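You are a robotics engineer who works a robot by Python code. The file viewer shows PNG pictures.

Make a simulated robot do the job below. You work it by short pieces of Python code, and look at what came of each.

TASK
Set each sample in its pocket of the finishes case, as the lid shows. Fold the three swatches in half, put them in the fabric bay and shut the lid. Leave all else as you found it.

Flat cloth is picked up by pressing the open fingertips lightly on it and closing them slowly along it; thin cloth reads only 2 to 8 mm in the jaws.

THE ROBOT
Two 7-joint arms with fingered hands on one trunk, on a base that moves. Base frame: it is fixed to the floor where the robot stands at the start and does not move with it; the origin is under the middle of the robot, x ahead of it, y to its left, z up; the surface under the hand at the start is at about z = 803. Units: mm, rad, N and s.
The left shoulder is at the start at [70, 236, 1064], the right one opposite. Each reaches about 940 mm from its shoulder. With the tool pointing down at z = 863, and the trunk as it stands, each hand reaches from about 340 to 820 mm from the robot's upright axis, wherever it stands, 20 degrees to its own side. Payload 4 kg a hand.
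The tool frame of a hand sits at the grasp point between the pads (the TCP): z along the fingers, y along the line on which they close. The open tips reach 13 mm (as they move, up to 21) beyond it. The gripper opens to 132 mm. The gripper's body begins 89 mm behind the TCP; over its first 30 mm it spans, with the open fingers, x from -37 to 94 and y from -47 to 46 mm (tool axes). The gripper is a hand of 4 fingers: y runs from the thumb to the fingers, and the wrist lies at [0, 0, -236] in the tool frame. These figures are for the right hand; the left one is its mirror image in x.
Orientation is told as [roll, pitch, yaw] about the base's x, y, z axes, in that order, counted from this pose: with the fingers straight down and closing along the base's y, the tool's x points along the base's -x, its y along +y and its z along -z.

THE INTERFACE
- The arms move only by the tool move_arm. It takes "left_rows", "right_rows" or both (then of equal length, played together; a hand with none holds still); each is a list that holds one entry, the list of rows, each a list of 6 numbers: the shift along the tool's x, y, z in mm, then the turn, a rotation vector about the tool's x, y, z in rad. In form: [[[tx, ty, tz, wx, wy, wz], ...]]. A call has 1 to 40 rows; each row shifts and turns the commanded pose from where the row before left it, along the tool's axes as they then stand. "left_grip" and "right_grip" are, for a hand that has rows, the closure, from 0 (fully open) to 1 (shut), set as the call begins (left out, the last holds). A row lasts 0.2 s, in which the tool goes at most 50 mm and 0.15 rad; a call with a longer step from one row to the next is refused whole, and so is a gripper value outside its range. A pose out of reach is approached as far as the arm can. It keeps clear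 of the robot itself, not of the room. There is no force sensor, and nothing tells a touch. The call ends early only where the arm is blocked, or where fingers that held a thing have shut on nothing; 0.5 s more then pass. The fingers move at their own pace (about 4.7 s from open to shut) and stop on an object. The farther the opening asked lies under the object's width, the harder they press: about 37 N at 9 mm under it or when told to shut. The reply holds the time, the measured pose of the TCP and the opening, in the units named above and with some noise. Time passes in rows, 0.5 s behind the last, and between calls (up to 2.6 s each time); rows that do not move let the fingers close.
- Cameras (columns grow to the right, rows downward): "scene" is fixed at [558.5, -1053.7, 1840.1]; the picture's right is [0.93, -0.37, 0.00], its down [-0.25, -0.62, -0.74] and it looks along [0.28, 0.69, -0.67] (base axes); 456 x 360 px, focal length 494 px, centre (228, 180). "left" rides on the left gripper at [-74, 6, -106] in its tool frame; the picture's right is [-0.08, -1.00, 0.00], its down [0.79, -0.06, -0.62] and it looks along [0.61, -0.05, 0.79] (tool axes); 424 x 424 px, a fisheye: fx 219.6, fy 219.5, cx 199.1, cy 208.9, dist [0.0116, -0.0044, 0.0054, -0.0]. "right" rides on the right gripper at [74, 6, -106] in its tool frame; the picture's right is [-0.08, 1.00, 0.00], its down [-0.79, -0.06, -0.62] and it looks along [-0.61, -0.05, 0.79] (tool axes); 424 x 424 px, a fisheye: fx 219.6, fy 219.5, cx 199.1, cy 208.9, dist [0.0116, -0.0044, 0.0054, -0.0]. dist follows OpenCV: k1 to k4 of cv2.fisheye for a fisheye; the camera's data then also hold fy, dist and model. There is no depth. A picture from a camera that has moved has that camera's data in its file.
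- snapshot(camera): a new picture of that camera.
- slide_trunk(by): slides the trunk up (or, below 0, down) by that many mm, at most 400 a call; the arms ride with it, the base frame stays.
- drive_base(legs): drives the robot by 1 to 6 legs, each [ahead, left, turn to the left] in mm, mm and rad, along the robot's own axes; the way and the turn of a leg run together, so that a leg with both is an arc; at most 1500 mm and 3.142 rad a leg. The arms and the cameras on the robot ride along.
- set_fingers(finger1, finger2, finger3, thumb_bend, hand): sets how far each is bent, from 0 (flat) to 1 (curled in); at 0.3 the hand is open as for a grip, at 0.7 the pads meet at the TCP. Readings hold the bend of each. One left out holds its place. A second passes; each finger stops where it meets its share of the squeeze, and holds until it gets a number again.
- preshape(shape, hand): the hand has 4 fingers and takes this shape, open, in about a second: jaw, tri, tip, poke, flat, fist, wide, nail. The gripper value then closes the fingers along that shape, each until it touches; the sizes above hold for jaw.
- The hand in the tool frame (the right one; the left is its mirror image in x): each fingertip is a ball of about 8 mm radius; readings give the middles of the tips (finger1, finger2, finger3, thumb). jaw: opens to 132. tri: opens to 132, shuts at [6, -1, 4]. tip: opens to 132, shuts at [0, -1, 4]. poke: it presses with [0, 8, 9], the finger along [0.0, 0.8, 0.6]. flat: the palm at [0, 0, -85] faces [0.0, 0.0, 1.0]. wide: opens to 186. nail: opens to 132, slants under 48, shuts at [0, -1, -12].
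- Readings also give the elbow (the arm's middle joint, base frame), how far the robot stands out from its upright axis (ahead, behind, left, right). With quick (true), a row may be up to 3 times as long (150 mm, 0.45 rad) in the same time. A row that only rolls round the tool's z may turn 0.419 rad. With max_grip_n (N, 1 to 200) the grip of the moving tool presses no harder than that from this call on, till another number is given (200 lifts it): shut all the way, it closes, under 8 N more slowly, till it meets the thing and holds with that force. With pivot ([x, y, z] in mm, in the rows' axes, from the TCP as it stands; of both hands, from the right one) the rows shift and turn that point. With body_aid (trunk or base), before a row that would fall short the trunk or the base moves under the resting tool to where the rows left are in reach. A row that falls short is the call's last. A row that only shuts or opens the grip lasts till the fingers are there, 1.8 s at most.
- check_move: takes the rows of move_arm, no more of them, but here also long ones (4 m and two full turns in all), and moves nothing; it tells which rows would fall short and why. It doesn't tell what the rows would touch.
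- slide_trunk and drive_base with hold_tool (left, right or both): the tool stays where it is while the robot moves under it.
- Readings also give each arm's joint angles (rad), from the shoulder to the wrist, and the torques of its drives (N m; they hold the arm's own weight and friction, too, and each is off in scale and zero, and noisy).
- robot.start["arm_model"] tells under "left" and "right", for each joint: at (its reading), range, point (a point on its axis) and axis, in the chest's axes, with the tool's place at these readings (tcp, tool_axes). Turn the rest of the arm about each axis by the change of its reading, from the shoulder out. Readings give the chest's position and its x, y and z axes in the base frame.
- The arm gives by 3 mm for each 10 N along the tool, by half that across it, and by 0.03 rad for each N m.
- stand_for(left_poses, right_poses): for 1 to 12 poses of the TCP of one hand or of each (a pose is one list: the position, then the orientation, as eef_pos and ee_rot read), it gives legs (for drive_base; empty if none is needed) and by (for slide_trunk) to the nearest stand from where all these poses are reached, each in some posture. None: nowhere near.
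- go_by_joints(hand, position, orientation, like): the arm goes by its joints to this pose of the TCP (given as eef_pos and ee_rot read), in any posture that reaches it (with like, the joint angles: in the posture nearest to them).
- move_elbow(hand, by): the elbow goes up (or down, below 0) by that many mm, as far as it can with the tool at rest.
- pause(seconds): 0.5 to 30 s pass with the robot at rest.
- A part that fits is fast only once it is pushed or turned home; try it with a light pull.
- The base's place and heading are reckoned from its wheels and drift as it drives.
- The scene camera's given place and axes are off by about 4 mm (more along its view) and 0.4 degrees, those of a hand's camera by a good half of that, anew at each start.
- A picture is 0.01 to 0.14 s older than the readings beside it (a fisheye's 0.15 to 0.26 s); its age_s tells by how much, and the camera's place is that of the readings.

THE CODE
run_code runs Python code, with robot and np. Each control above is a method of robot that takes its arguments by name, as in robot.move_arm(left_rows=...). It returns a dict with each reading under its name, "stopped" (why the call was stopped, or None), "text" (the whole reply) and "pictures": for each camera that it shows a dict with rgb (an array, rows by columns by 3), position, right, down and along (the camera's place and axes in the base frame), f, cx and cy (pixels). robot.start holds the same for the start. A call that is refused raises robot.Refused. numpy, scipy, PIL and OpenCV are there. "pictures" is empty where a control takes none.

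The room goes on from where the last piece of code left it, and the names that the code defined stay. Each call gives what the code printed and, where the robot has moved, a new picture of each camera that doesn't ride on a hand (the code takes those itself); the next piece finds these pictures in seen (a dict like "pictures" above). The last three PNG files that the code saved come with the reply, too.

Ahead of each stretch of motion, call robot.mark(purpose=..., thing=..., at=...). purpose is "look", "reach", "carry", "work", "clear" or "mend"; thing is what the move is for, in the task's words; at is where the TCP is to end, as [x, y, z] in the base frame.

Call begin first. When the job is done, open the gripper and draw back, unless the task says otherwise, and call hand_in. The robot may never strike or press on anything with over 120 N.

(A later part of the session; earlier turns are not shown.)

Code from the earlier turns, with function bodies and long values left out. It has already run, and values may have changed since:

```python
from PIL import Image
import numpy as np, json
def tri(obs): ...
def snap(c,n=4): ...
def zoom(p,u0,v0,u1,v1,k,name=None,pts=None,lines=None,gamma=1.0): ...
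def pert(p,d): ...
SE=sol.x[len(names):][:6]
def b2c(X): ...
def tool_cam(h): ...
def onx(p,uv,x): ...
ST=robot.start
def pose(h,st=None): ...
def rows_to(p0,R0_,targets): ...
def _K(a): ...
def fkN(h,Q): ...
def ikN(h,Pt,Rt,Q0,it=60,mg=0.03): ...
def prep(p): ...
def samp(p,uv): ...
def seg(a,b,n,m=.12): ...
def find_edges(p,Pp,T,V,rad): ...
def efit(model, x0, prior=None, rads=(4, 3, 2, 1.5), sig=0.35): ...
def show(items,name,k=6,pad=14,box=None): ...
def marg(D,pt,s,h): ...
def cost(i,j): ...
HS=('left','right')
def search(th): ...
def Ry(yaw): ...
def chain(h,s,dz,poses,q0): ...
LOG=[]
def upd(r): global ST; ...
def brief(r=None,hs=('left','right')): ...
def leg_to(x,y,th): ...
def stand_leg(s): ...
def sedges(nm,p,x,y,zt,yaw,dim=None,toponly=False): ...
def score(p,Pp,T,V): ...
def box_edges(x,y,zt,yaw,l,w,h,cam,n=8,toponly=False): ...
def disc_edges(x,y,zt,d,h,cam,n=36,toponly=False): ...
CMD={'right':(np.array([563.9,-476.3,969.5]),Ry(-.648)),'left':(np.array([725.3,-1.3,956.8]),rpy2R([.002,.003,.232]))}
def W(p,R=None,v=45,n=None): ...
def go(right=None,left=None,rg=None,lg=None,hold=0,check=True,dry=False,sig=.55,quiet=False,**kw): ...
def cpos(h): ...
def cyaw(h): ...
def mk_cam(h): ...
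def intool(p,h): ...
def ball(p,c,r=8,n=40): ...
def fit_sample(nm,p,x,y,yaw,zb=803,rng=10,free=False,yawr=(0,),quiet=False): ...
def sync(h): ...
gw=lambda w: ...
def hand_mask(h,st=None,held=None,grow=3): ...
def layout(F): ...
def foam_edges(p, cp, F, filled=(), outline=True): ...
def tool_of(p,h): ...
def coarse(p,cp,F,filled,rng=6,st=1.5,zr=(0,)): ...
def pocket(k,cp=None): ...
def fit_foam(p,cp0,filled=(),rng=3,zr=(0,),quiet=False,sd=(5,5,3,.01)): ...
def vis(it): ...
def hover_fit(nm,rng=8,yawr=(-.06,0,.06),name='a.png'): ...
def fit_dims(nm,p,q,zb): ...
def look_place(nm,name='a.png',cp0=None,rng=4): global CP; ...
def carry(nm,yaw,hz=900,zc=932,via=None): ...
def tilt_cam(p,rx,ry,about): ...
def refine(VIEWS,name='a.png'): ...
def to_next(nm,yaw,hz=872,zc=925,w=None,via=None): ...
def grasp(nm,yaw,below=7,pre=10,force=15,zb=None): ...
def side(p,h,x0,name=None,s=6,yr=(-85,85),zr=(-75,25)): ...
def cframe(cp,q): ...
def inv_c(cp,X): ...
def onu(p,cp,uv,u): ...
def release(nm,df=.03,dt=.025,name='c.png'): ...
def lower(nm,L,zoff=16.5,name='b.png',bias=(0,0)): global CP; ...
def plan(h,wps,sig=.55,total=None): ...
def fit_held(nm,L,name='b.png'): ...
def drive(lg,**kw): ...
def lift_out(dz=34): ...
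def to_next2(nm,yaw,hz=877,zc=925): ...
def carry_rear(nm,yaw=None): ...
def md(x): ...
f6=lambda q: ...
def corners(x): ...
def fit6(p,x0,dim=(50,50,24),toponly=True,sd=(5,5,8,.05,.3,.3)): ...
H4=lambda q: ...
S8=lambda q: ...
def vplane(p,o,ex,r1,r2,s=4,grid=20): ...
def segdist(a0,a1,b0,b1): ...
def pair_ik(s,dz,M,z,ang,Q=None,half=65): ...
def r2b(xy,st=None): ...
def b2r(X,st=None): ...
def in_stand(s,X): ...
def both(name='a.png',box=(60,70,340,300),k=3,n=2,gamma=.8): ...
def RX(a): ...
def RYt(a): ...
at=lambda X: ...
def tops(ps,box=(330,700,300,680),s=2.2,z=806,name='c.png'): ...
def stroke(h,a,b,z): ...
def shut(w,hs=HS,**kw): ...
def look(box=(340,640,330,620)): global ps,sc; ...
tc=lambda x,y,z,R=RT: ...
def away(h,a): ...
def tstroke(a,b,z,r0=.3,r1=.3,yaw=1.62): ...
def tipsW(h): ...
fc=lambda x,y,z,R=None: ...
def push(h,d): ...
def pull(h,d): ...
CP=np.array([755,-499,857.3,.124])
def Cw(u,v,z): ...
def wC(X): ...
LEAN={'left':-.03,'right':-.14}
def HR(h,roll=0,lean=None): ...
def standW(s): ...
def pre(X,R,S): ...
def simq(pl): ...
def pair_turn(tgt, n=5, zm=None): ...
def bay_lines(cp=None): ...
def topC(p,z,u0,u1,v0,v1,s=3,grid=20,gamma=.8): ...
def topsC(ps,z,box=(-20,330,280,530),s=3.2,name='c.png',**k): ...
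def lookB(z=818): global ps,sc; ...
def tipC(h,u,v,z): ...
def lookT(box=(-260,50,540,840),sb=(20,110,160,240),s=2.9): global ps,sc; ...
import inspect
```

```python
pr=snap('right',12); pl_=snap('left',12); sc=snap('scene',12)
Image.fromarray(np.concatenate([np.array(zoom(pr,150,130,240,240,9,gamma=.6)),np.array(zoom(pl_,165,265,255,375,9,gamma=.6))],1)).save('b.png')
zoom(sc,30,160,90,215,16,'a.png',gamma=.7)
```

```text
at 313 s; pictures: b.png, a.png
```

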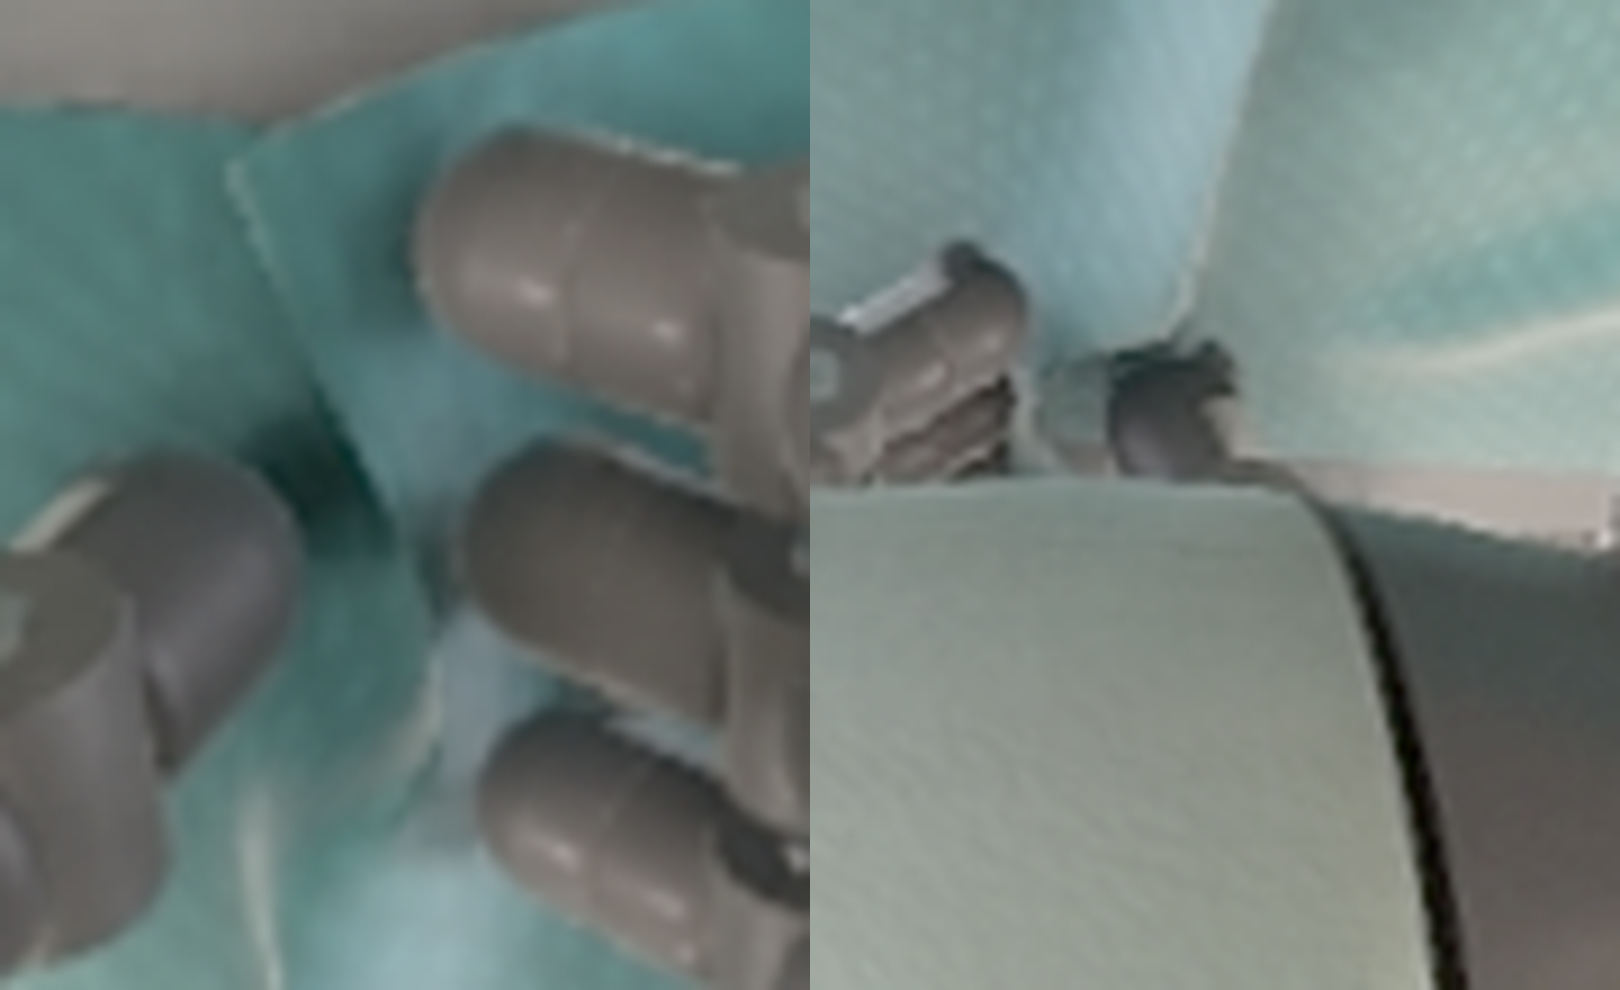

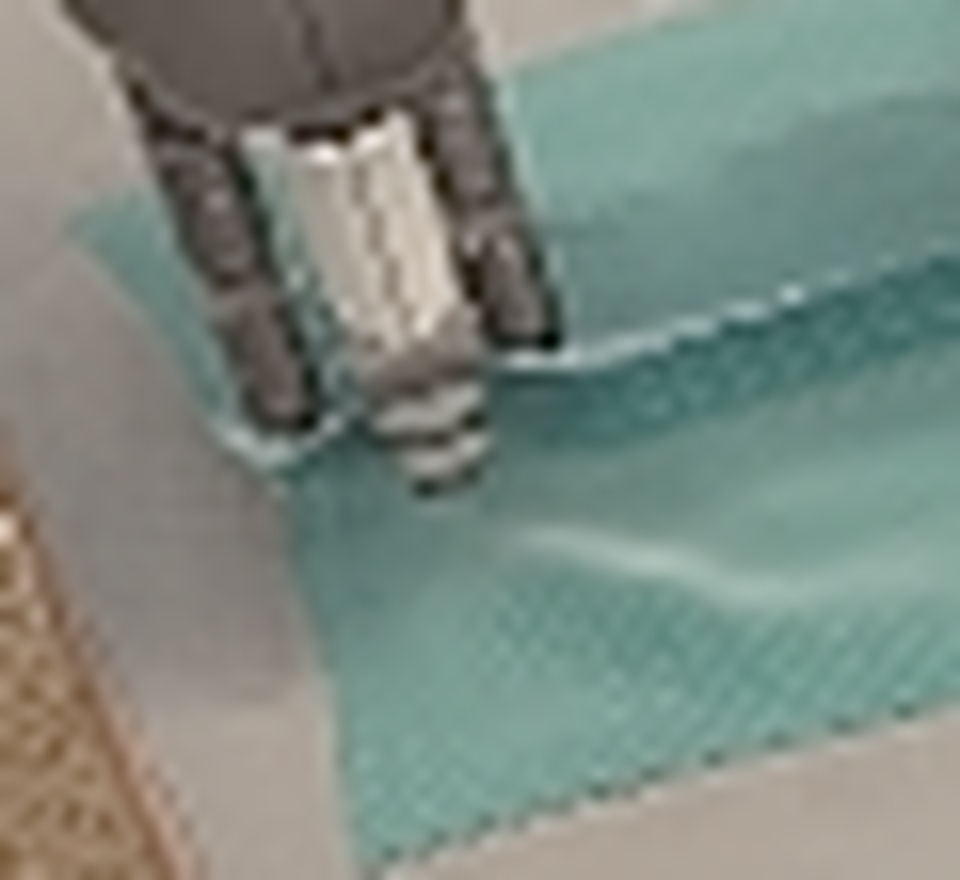

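```python
robot.mark(purpose='reach',thing='teal swatch',at=CMD['left'][0].tolist())
r=upd(robot.set_fingers(thumb_bend=.8,hand='left'))
robot.mark(purpose='reach',thing='teal swatch',at=CMD['right'][0].tolist())
r=upd(robot.set_fingers(thumb_bend=.8,hand='right'))
brief()
for h in HS: print(h, np.round([wC(t) for t in tipsW(h)],1))
lookT()
```

```text
left [636.6, 197.0, 820.8] [0.017, 0.002, 0.126] w 10.4 bend [0.7, 0.67, 0.69, 0.74] q [1.67, 0.312, -2.171, 1.419, -1.033, 0.176, -1.482]
right [475.8, 179.6, 819.4] [-0.021, 0.002, 0.112] w 11.6 bend [0.7, 0.68, 0.7, 0.71] q [1.656, -0.072, -2.087, 1.628, -1.065, 0.047, 1.169]
t 315.2 base [53.7, 299.9, -0.408] chest [59.3, 299.4, 1260.1]
left [[ -8.7 712.6 816.3]
 [-31.  717.3 815.7]
 [-54.2 713.9 814.7]
 [-31.6 706.2 822.2]]
right [[-216.4  716.5  814.3]
 [-193.6  719.2  812.8]
 [-169.5  715.5  814. ]
 [-193.4  703.1  819.7]]
at 315 s; pictures: scene, b.png, c.png, a.png
```

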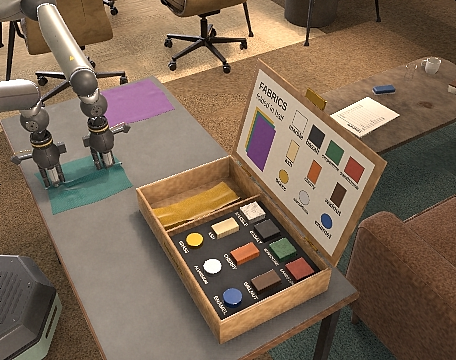

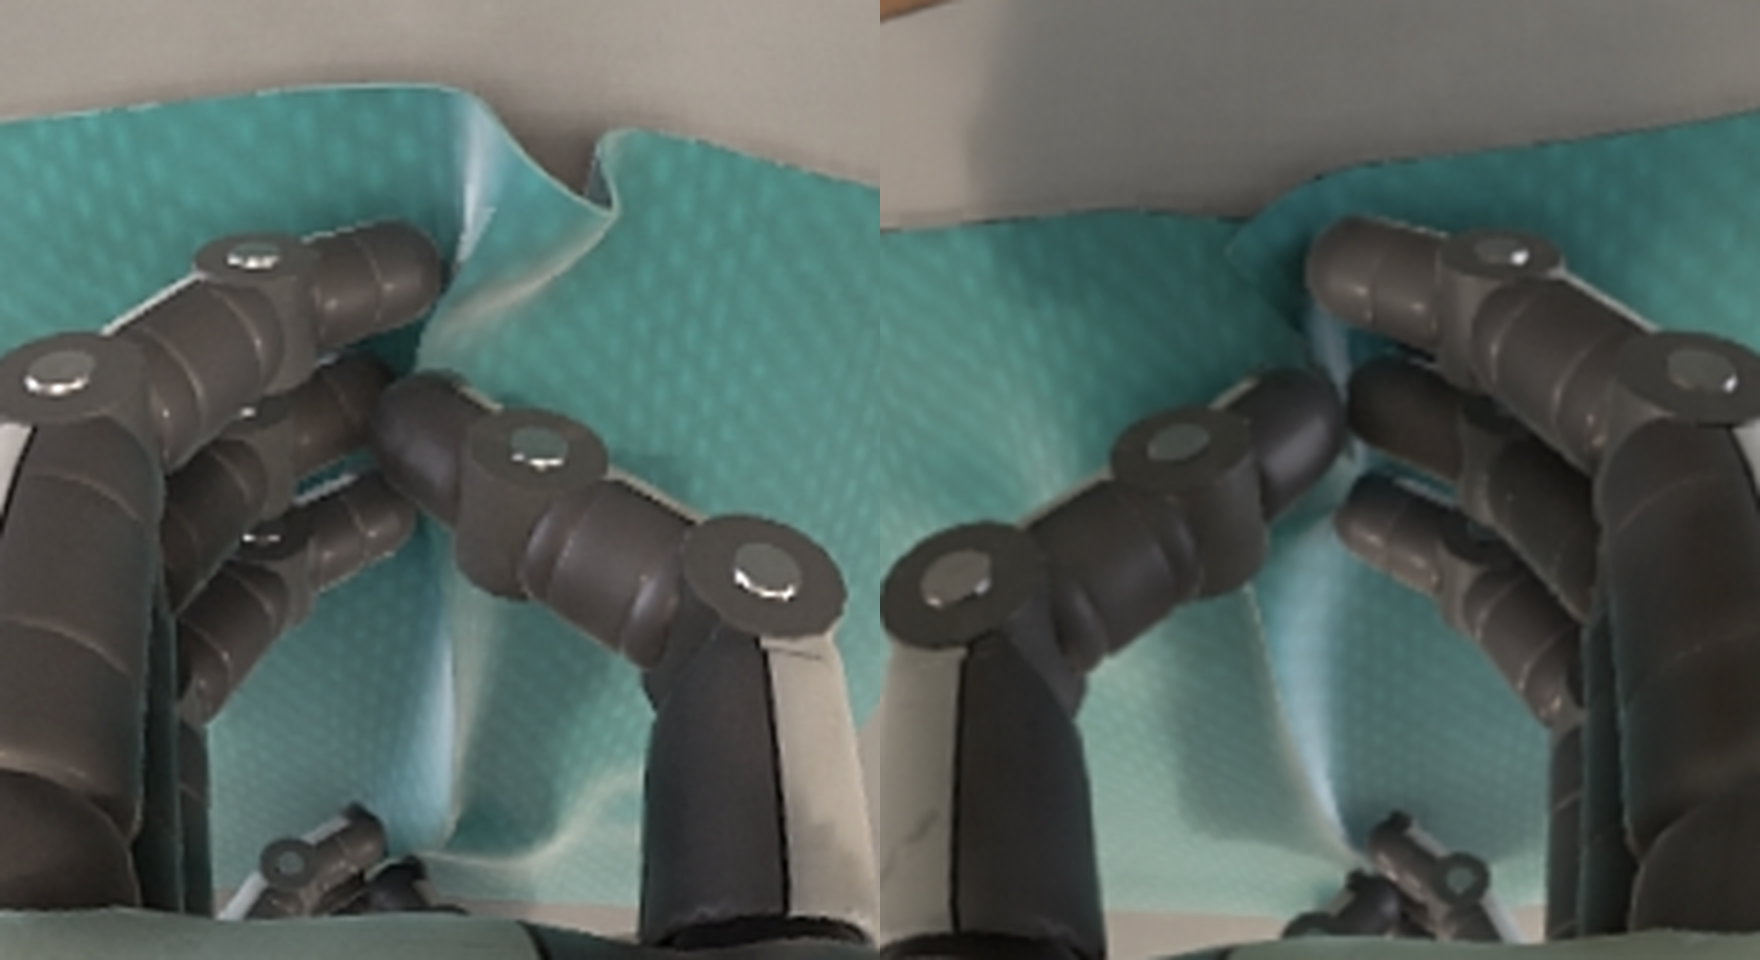

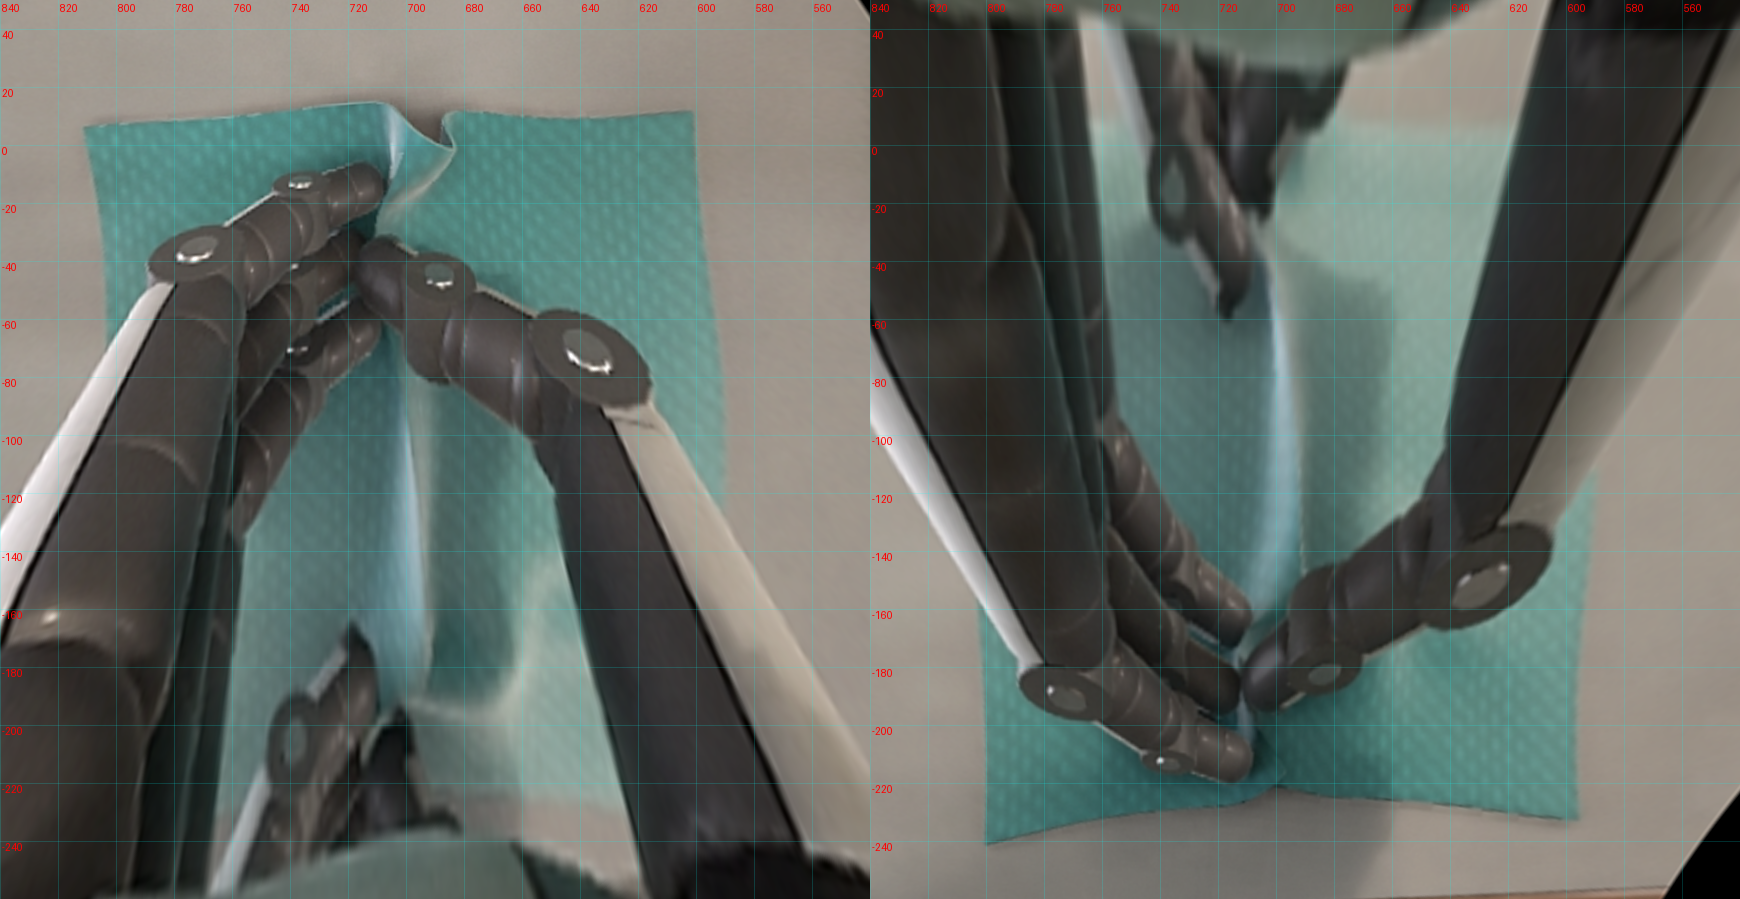

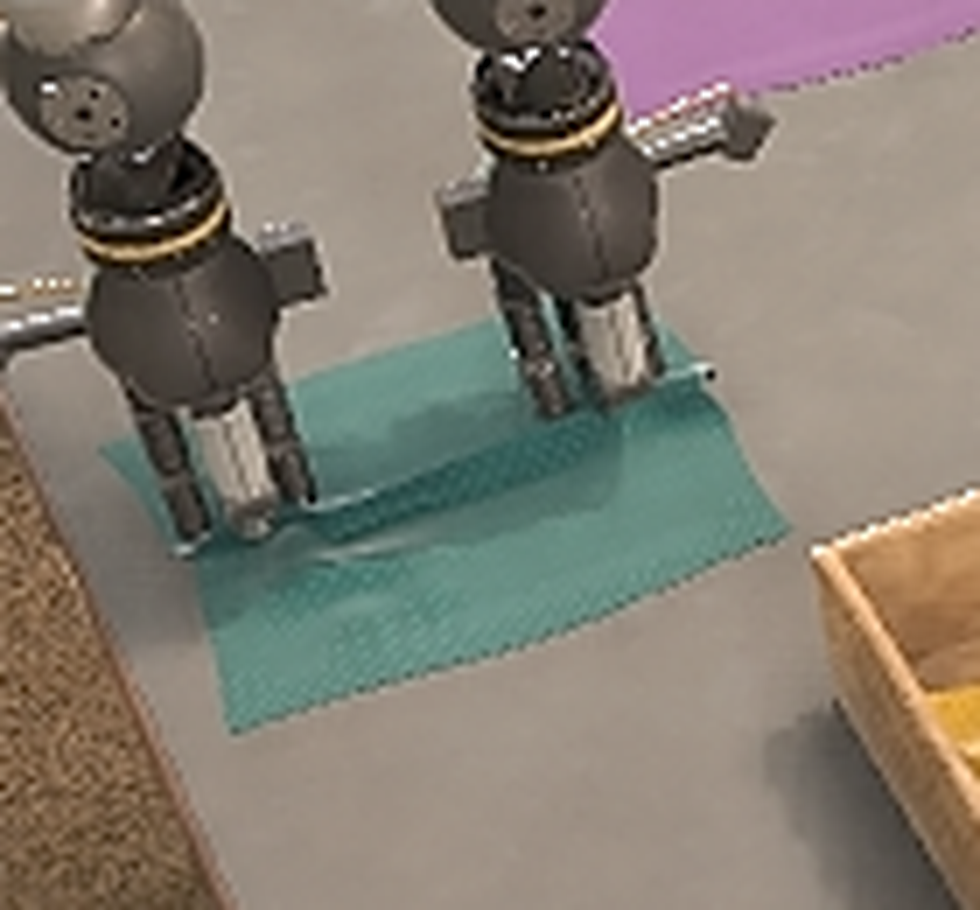

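```python
robot.mark(purpose='carry',thing='teal swatch',at=Cw(-112,710,845).tolist())
r=go(right=[W(Cw(-193,711,845),HR('right',.01,0),n=4)],left=[W(Cw(-32,710,845),HR('left',-.01,0),n=4)])
for h in HS: print(h, np.round([wC(t) for t in tipsW(h)],1))
lookT()
```

```text
right rows 6 at [476.2 181.4 844.7] rot [-0.012, 0.0, 0.114] err [ 0.7 -1.3 -0.3] [-0.002 -0.    -0.01 ] w 10.4 bend [0.7, 0.66, 0.7, 0.77] t 316.7
left rows 6 at [636.3 200.5 844.3] rot [0.009, 0.002, 0.126] err [ 0.9 -1.1 -0.7] [-0.001  0.002  0.002] w 10.0 bend [0.7, 0.66, 0.69, 0.77] t 316.7
left [[ -8.6 716.  839.7]
 [-31.2 722.3 837.4]
 [-54.1 717.3 838.1]
 [-31.3 712.3 846.8]]
right [[-215.8  718.2  839.6]
 [-192.4  723.6  837.9]
 [-168.9  717.3  839.4]
 [-192.3  713.4  849.1]]
at 317 s; pictures: scene, b.png, c.png, a.png
```

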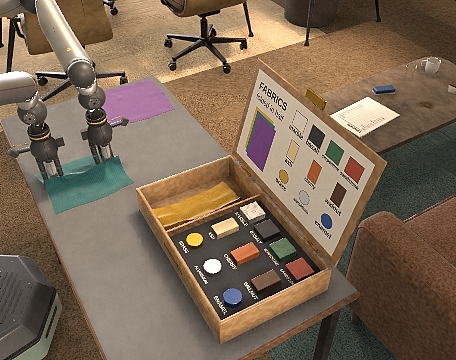

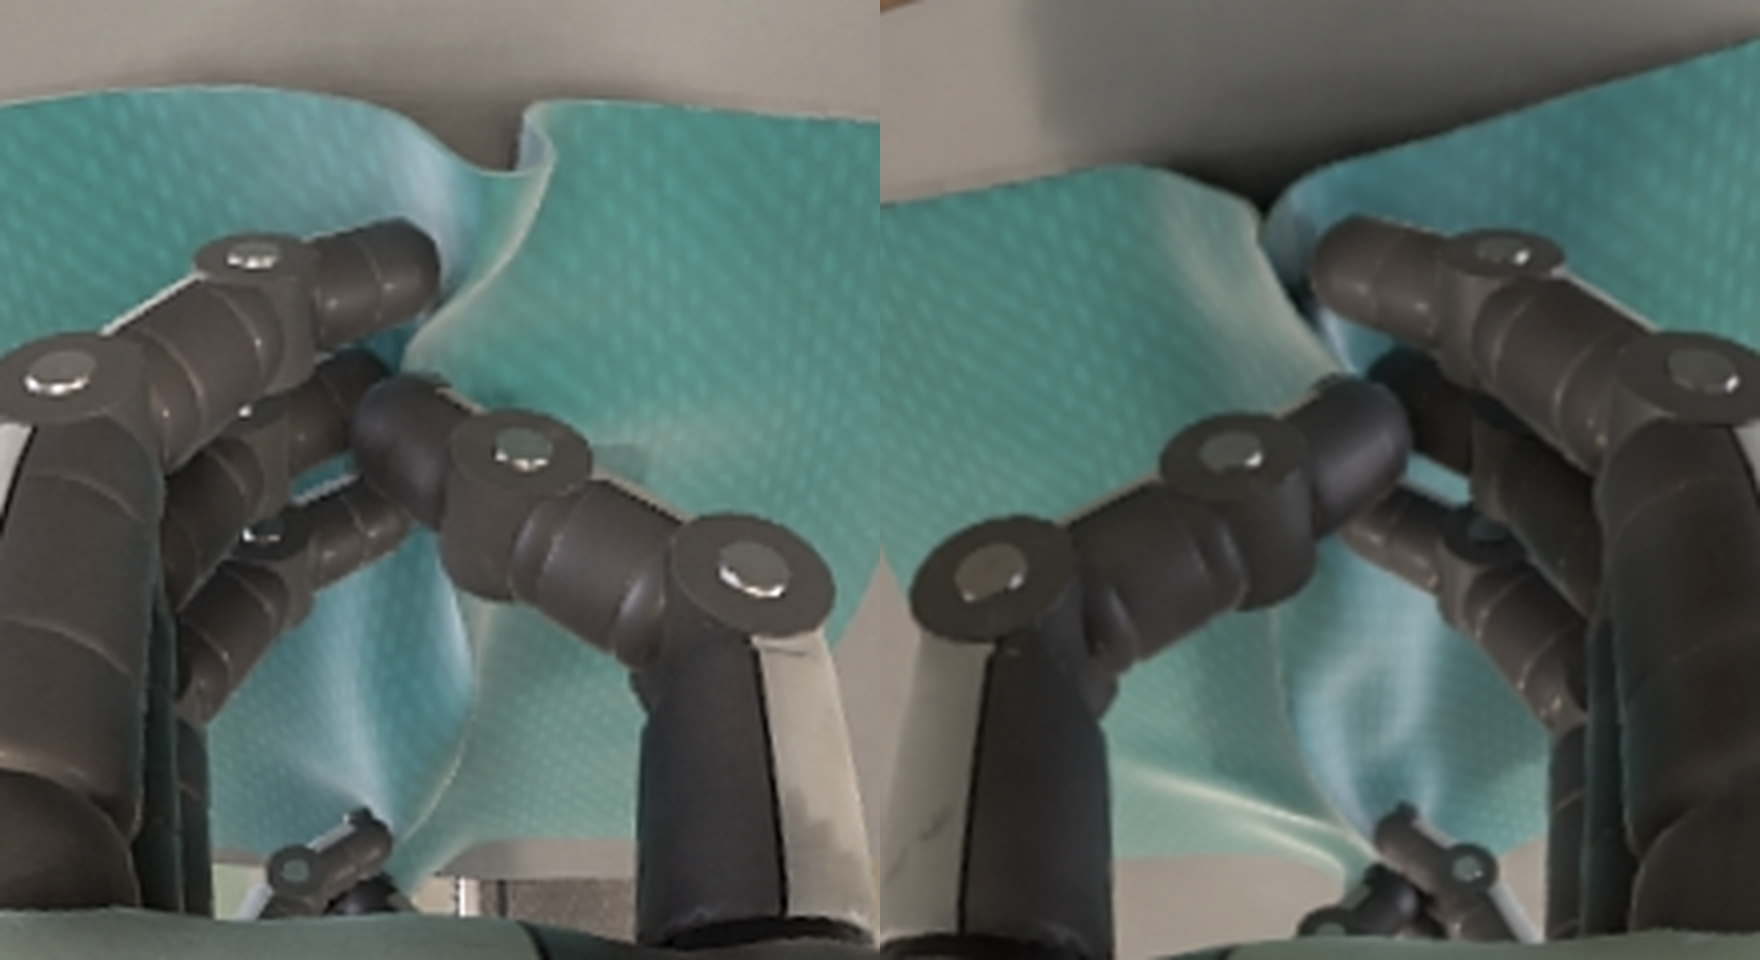

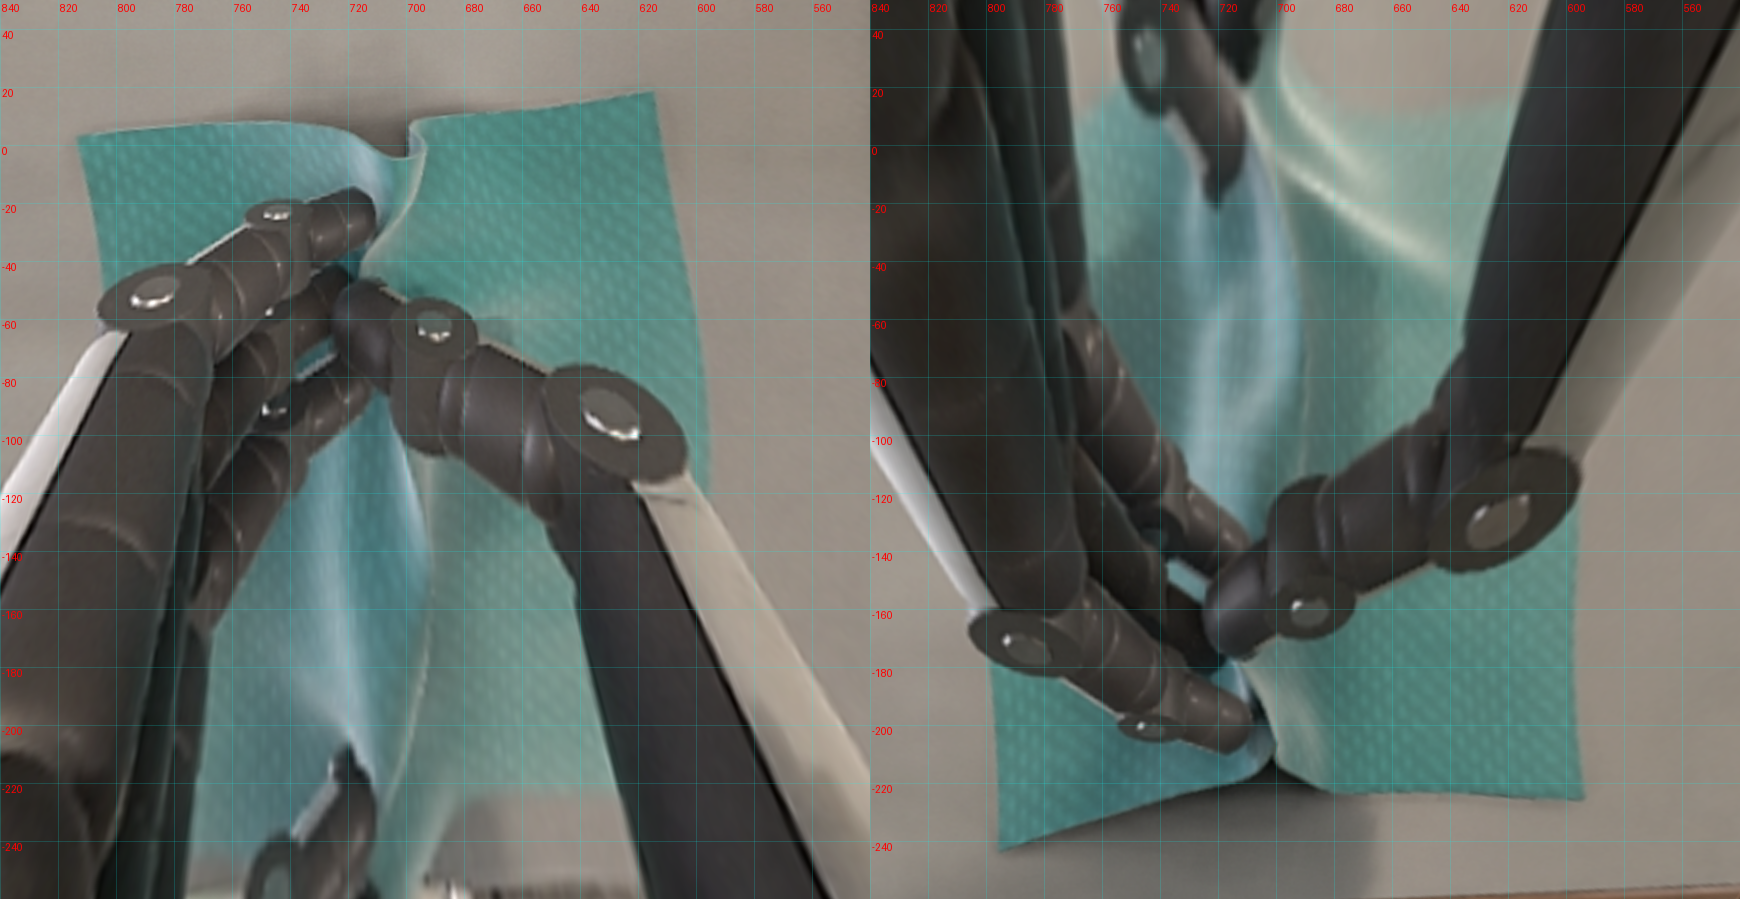

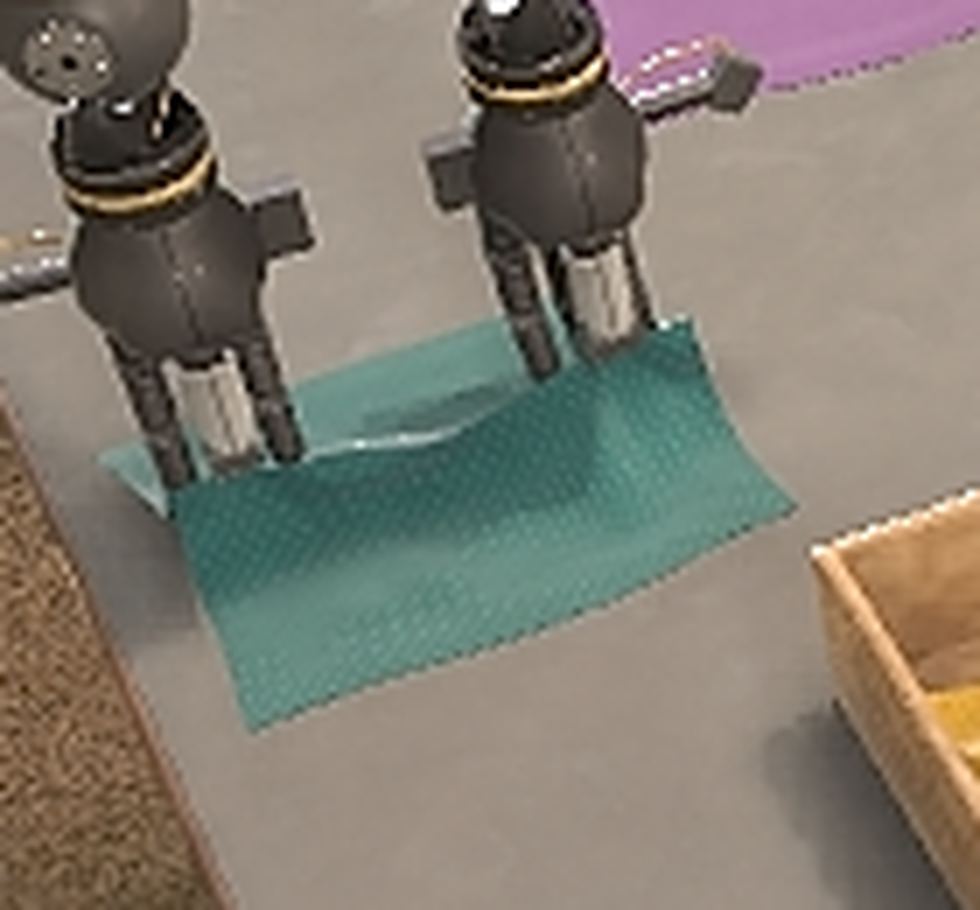

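```python
for L in LOG[-140:]:
    if L['left_width']<12 and L['left_eef_pos'][2]>900: print(L['time_s'],L['left_bend'],L['left_fingertips'][1],L['left_fingertips'][3],L['left_width'],L['right_bend'],L['right_fingertips'][1],L['right_fingertips'][3],L['right_width'])
f=lambda: print(ST['time_s'],[(ST[h+'_bend'],ST[h+'_fingertips'][1],ST[h+'_fingertips'][3],ST[h+'_width']) for h in HS])
f()
p0=[snap(h,8) for h in HS]
upd(robot.pause(seconds=1.5)); f()
p1=[snap(h,8) for h in HS]
Image.fromarray(np.concatenate([np.concatenate([np.array(zoom(p,150,140,240,230,7,gamma=.7)) for p in q],1) for q in (p0,p1)],0)).save('b.png')
```

```text
277.2 [0.73, 0.68, 0.72, 0.71] [0.2, 11.5, 6.3] [0.1, -6.3, 0.8] 2.2 [0.68, 0.7, 0.75, 0.69] [1.0, 7.0, 7.0] [0.1, -8.4, 3.6] 0.2
280.7 [0.73, 0.68, 0.72, 0.71] [0.2, 11.5, 6.3] [0.1, -6.3, 0.8] 2.2 [0.68, 0.7, 0.75, 0.69] [1.0, 7.0, 7.0] [0.1, -8.4, 3.6] 0.2
283.3 [0.73, 0.68, 0.72, 0.71] [0.2, 11.5, 6.3] [0.1, -6.3, 0.8] 2.0 [0.68, 0.7, 0.75, 0.69] [1.0, 7.0, 7.0] [0.1, -8.4, 3.6] 0.2
316.7 [([0.7, 0.66, 0.69, 0.77], [-0.1, 13.4, 7.0], [0.1, 3.6, -2.5], 10.0), ([0.7, 0.66, 0.7, 0.77], [0.0, 14.1, 6.6], [-0.1, 3.7, -4.4], 10.4)]
318.5 [([0.7, 0.66, 0.69, 0.77], [-0.1, 13.4, 7.0], [0.1, 3.6, -2.5], 10.0), ([0.7, 0.66, 0.7, 0.77], [0.0, 14.1, 6.6], [-0.1, 3.7, -4.4], 10.4)]
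at 318 s; pictures: scene, b.png
```

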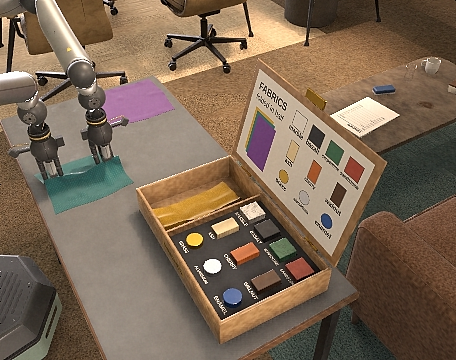

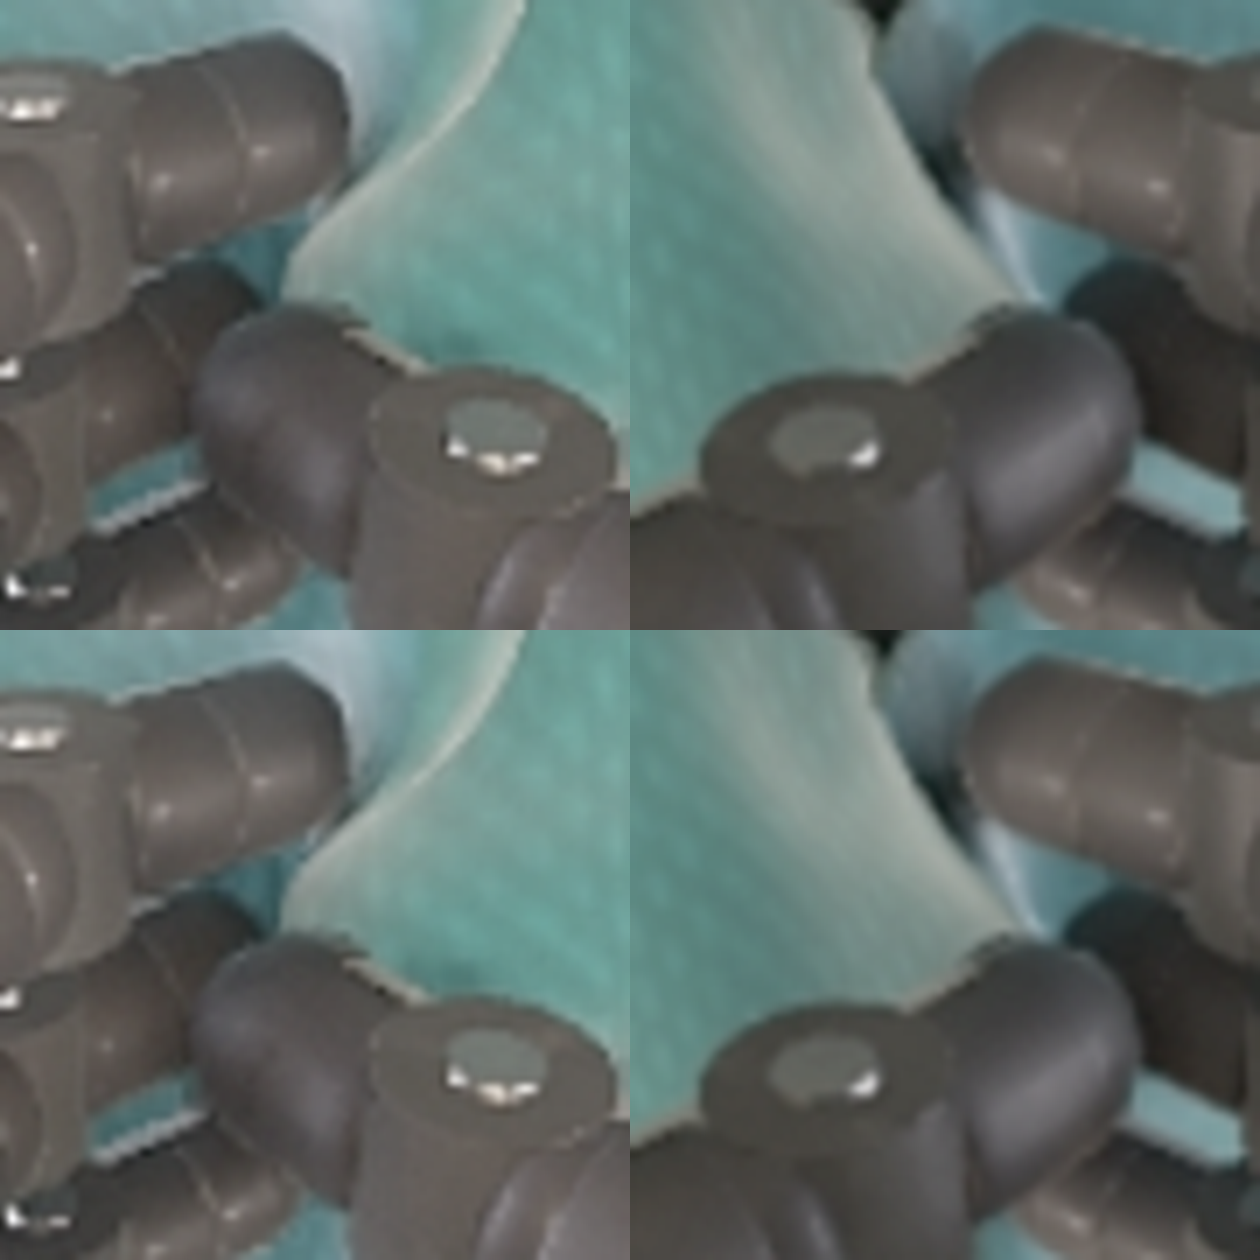

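```python
for h in HS: print(h, LEAN[h], np.round(Ry(CP[3]).T@HR(h,0)[:,2],3), np.round(HR(h,0)[:,2],3))
print(wC(np.array([ST['robot x, y, heading'][0],ST['robot x, y, heading'][1],0])), standW([-355,660,-.55]), standW([-355,720,-.55]))
a=go(right=[W(Cw(-193,711,945),HR('right',-.1,-.1),v=22)],left=[W(Cw(-32,711,945),HR('left',-.1,-.1),v=22)],dry=True)
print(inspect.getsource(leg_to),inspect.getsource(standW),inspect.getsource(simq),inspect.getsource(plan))
```

```text
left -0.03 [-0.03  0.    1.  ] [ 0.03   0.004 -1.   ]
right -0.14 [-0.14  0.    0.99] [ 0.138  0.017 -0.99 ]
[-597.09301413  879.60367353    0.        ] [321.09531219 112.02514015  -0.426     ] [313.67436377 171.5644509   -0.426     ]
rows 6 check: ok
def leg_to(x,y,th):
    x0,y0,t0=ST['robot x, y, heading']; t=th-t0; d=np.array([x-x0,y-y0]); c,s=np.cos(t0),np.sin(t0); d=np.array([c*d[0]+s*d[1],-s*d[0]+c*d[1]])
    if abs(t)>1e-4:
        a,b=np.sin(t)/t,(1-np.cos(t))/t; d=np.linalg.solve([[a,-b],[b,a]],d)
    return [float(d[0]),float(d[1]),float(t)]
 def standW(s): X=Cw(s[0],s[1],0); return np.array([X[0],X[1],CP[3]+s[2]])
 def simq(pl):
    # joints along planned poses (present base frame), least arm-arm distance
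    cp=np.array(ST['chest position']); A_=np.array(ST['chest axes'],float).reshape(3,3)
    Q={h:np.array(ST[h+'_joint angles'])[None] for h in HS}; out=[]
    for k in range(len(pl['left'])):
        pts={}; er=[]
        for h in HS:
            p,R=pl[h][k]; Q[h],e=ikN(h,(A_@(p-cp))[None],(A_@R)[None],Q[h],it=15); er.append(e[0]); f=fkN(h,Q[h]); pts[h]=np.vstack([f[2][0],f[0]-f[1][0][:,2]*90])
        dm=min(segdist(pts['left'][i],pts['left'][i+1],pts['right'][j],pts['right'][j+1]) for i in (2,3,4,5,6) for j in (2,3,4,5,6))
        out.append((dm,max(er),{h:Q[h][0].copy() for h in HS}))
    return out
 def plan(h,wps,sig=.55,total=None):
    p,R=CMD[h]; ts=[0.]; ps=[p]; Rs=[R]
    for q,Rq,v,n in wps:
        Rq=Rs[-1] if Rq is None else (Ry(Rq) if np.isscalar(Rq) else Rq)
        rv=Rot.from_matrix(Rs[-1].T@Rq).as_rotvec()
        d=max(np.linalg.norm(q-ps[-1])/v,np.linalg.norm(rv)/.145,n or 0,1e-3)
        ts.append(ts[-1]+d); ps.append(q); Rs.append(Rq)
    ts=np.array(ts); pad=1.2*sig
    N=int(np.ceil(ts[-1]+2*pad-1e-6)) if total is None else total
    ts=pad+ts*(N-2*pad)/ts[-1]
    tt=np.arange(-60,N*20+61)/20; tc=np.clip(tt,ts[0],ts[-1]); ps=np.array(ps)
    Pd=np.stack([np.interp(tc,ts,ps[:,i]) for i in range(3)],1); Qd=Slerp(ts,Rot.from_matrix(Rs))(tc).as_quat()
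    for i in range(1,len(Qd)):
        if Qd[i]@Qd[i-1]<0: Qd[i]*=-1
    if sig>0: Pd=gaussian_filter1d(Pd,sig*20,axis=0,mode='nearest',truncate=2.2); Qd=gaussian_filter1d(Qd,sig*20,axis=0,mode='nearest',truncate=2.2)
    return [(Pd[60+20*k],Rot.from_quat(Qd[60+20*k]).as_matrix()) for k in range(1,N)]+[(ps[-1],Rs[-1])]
at 318 s; pictures: scene
```

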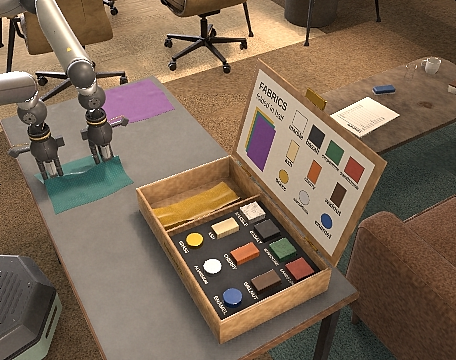

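```python
LEAN['left']=-.1; LEAN['right']=-.12
robot.mark(purpose='work',thing='teal swatch',at=Cw(-112,711,945).tolist())
r=go(right=[W(Cw(-193,711,945),HR('right',-.1),v=20)],left=[W(Cw(-32,711,945),HR('left',-.1),v=20)])
for h in HS: print(h, np.round([wC(t) for t in tipsW(h)],1))
ps=[snap(h,6) for h in HS]
Image.fromarray(np.concatenate([np.array(zoom(p,60,60,340,340,3,gamma=.8)) for p in ps],1)).save('b.png')
sc=snap('scene',8); zoom(sc,0,70,150,230,6,'a.png',gamma=.9)
```

```text
right rows 7 at [476.1 180.7 944.2] rot [0.101, -0.119, 0.115] err [ 0.6 -2.  -0.8] [ 0.001  0.001 -0.009] w 10.4 bend [0.7, 0.66, 0.7, 0.77] t 320.4
left rows 7 at [636.  200.1 944.7] rot [0.106, -0.101, 0.127] err [ 0.7 -2.5 -0.3] [ 0.006 -0.     0.004] w 10.0 bend [0.7, 0.66, 0.69, 0.78] t 320.4
left [[ -8.7 716.1 943.2]
 [-31.  722.5 939.2]
 [-53.8 717.5 937.1]
 [-32.  711.7 947.5]]
right [[-215.3  718.   937.3]
 [-192.   723.7  939.1]
 [-168.8  717.2  942.6]
 [-193.1  712.3  948.9]]
at 322 s; pictures: scene, b.png, a.png
```

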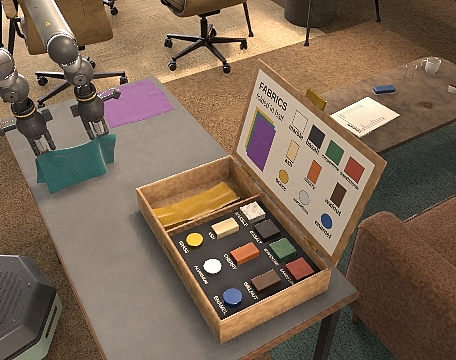

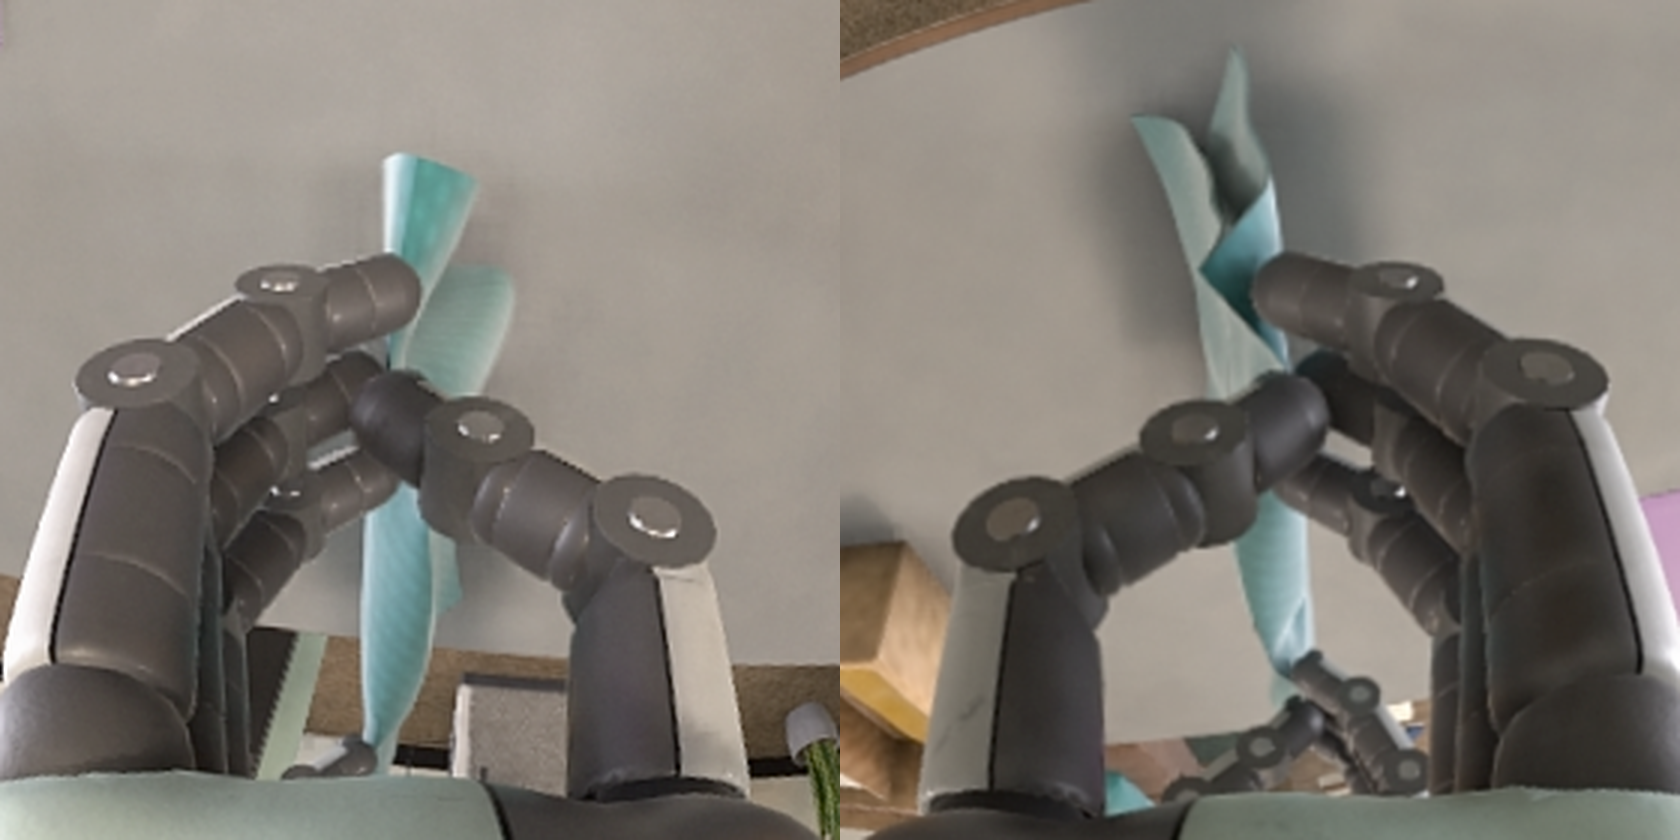

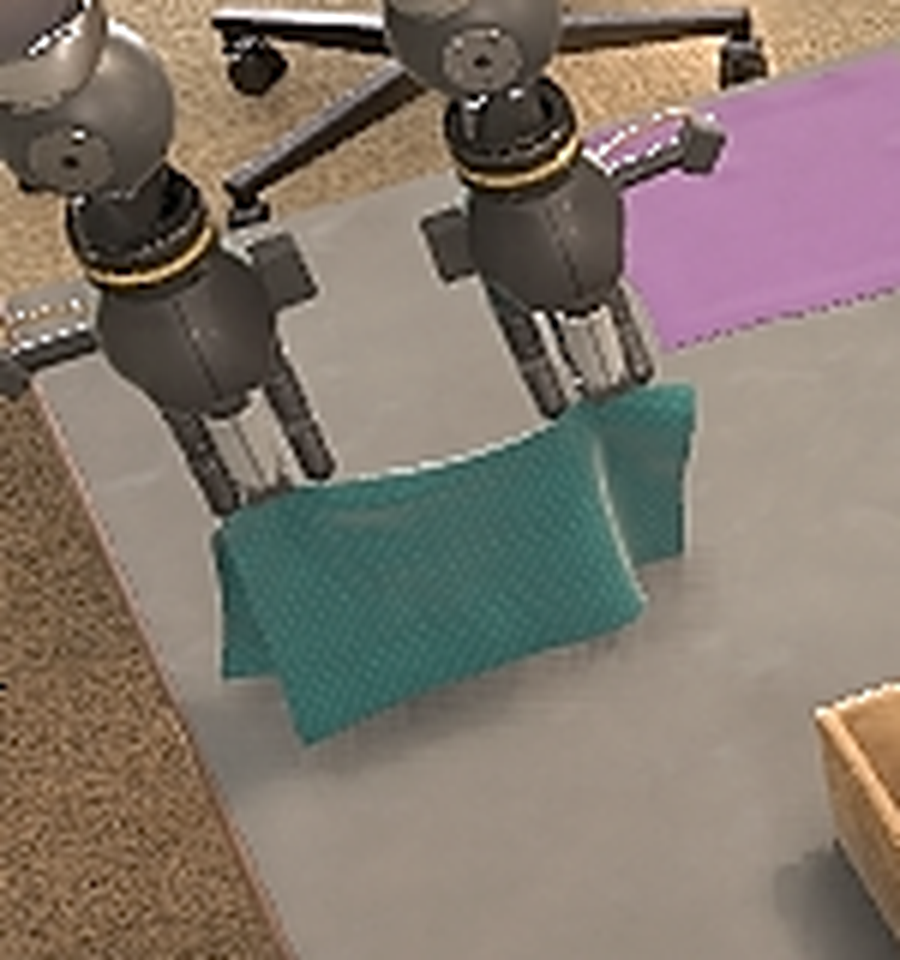

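```python
print(SE)
sc2=pert(sc,SE)
S=lambda x,y:(x/6,70+y/6)
Rr=lambda x,y:(60+(x-840)/3,60+y/3); Ll=lambda x,y:(60+x/3,60+y/3)
def T(*obs):
    o=tri(list(obs)); return o
try:
    for nm,obs in dict(nearF=[(sc2,S(222,678)),(ps[1],Rr(1236,46))],nearT=[(sc2,S(307,745)),(ps[1],Rr(1131,116))],nearcrest=[(sc2,S(222,528)),(ps[1],Rr(1203,270))],farcrest=[(sc2,S(694,392)),(ps[0],Ll(475,180))],flute=[(sc2,S(642,605)),(ps[0],Ll(512,290))]).items():
        o=tri(obs); print(nm,o if not isinstance(o,tuple) else (np.round(wC(o[0]),1),o[1:]))
except Exception as e: print(e)
```

```text
[-1.6245697   0.25509942  0.21706119  0.00276609 -0.00003477  0.0014826 ]
nearF (array([-239.9,  719.4,  830.9]), ([array([-0.3,  0.2]), array([0.3, 1.2])],))
nearT (array([-213.7,  681.7,  803.2]), ([array([-0.5,  0.3]), array([0.4, 1.4])],))
nearcrest (array([-217.1,  702.9,  931.9]), ([array([-0.1,  0.2]), array([0.5, 1. ])],))
farcrest (array([ 15.2, 702.8, 929.3]), ([array([-1.4,  0. ]), array([ 3.2, -6.5])],))
flute (array([-38.4, 683.4, 823.9]), ([array([-1.9, -0.2]), array([ 2.6, -4.4])],))
at 322 s; pictures: none, as the robot has not moved
```

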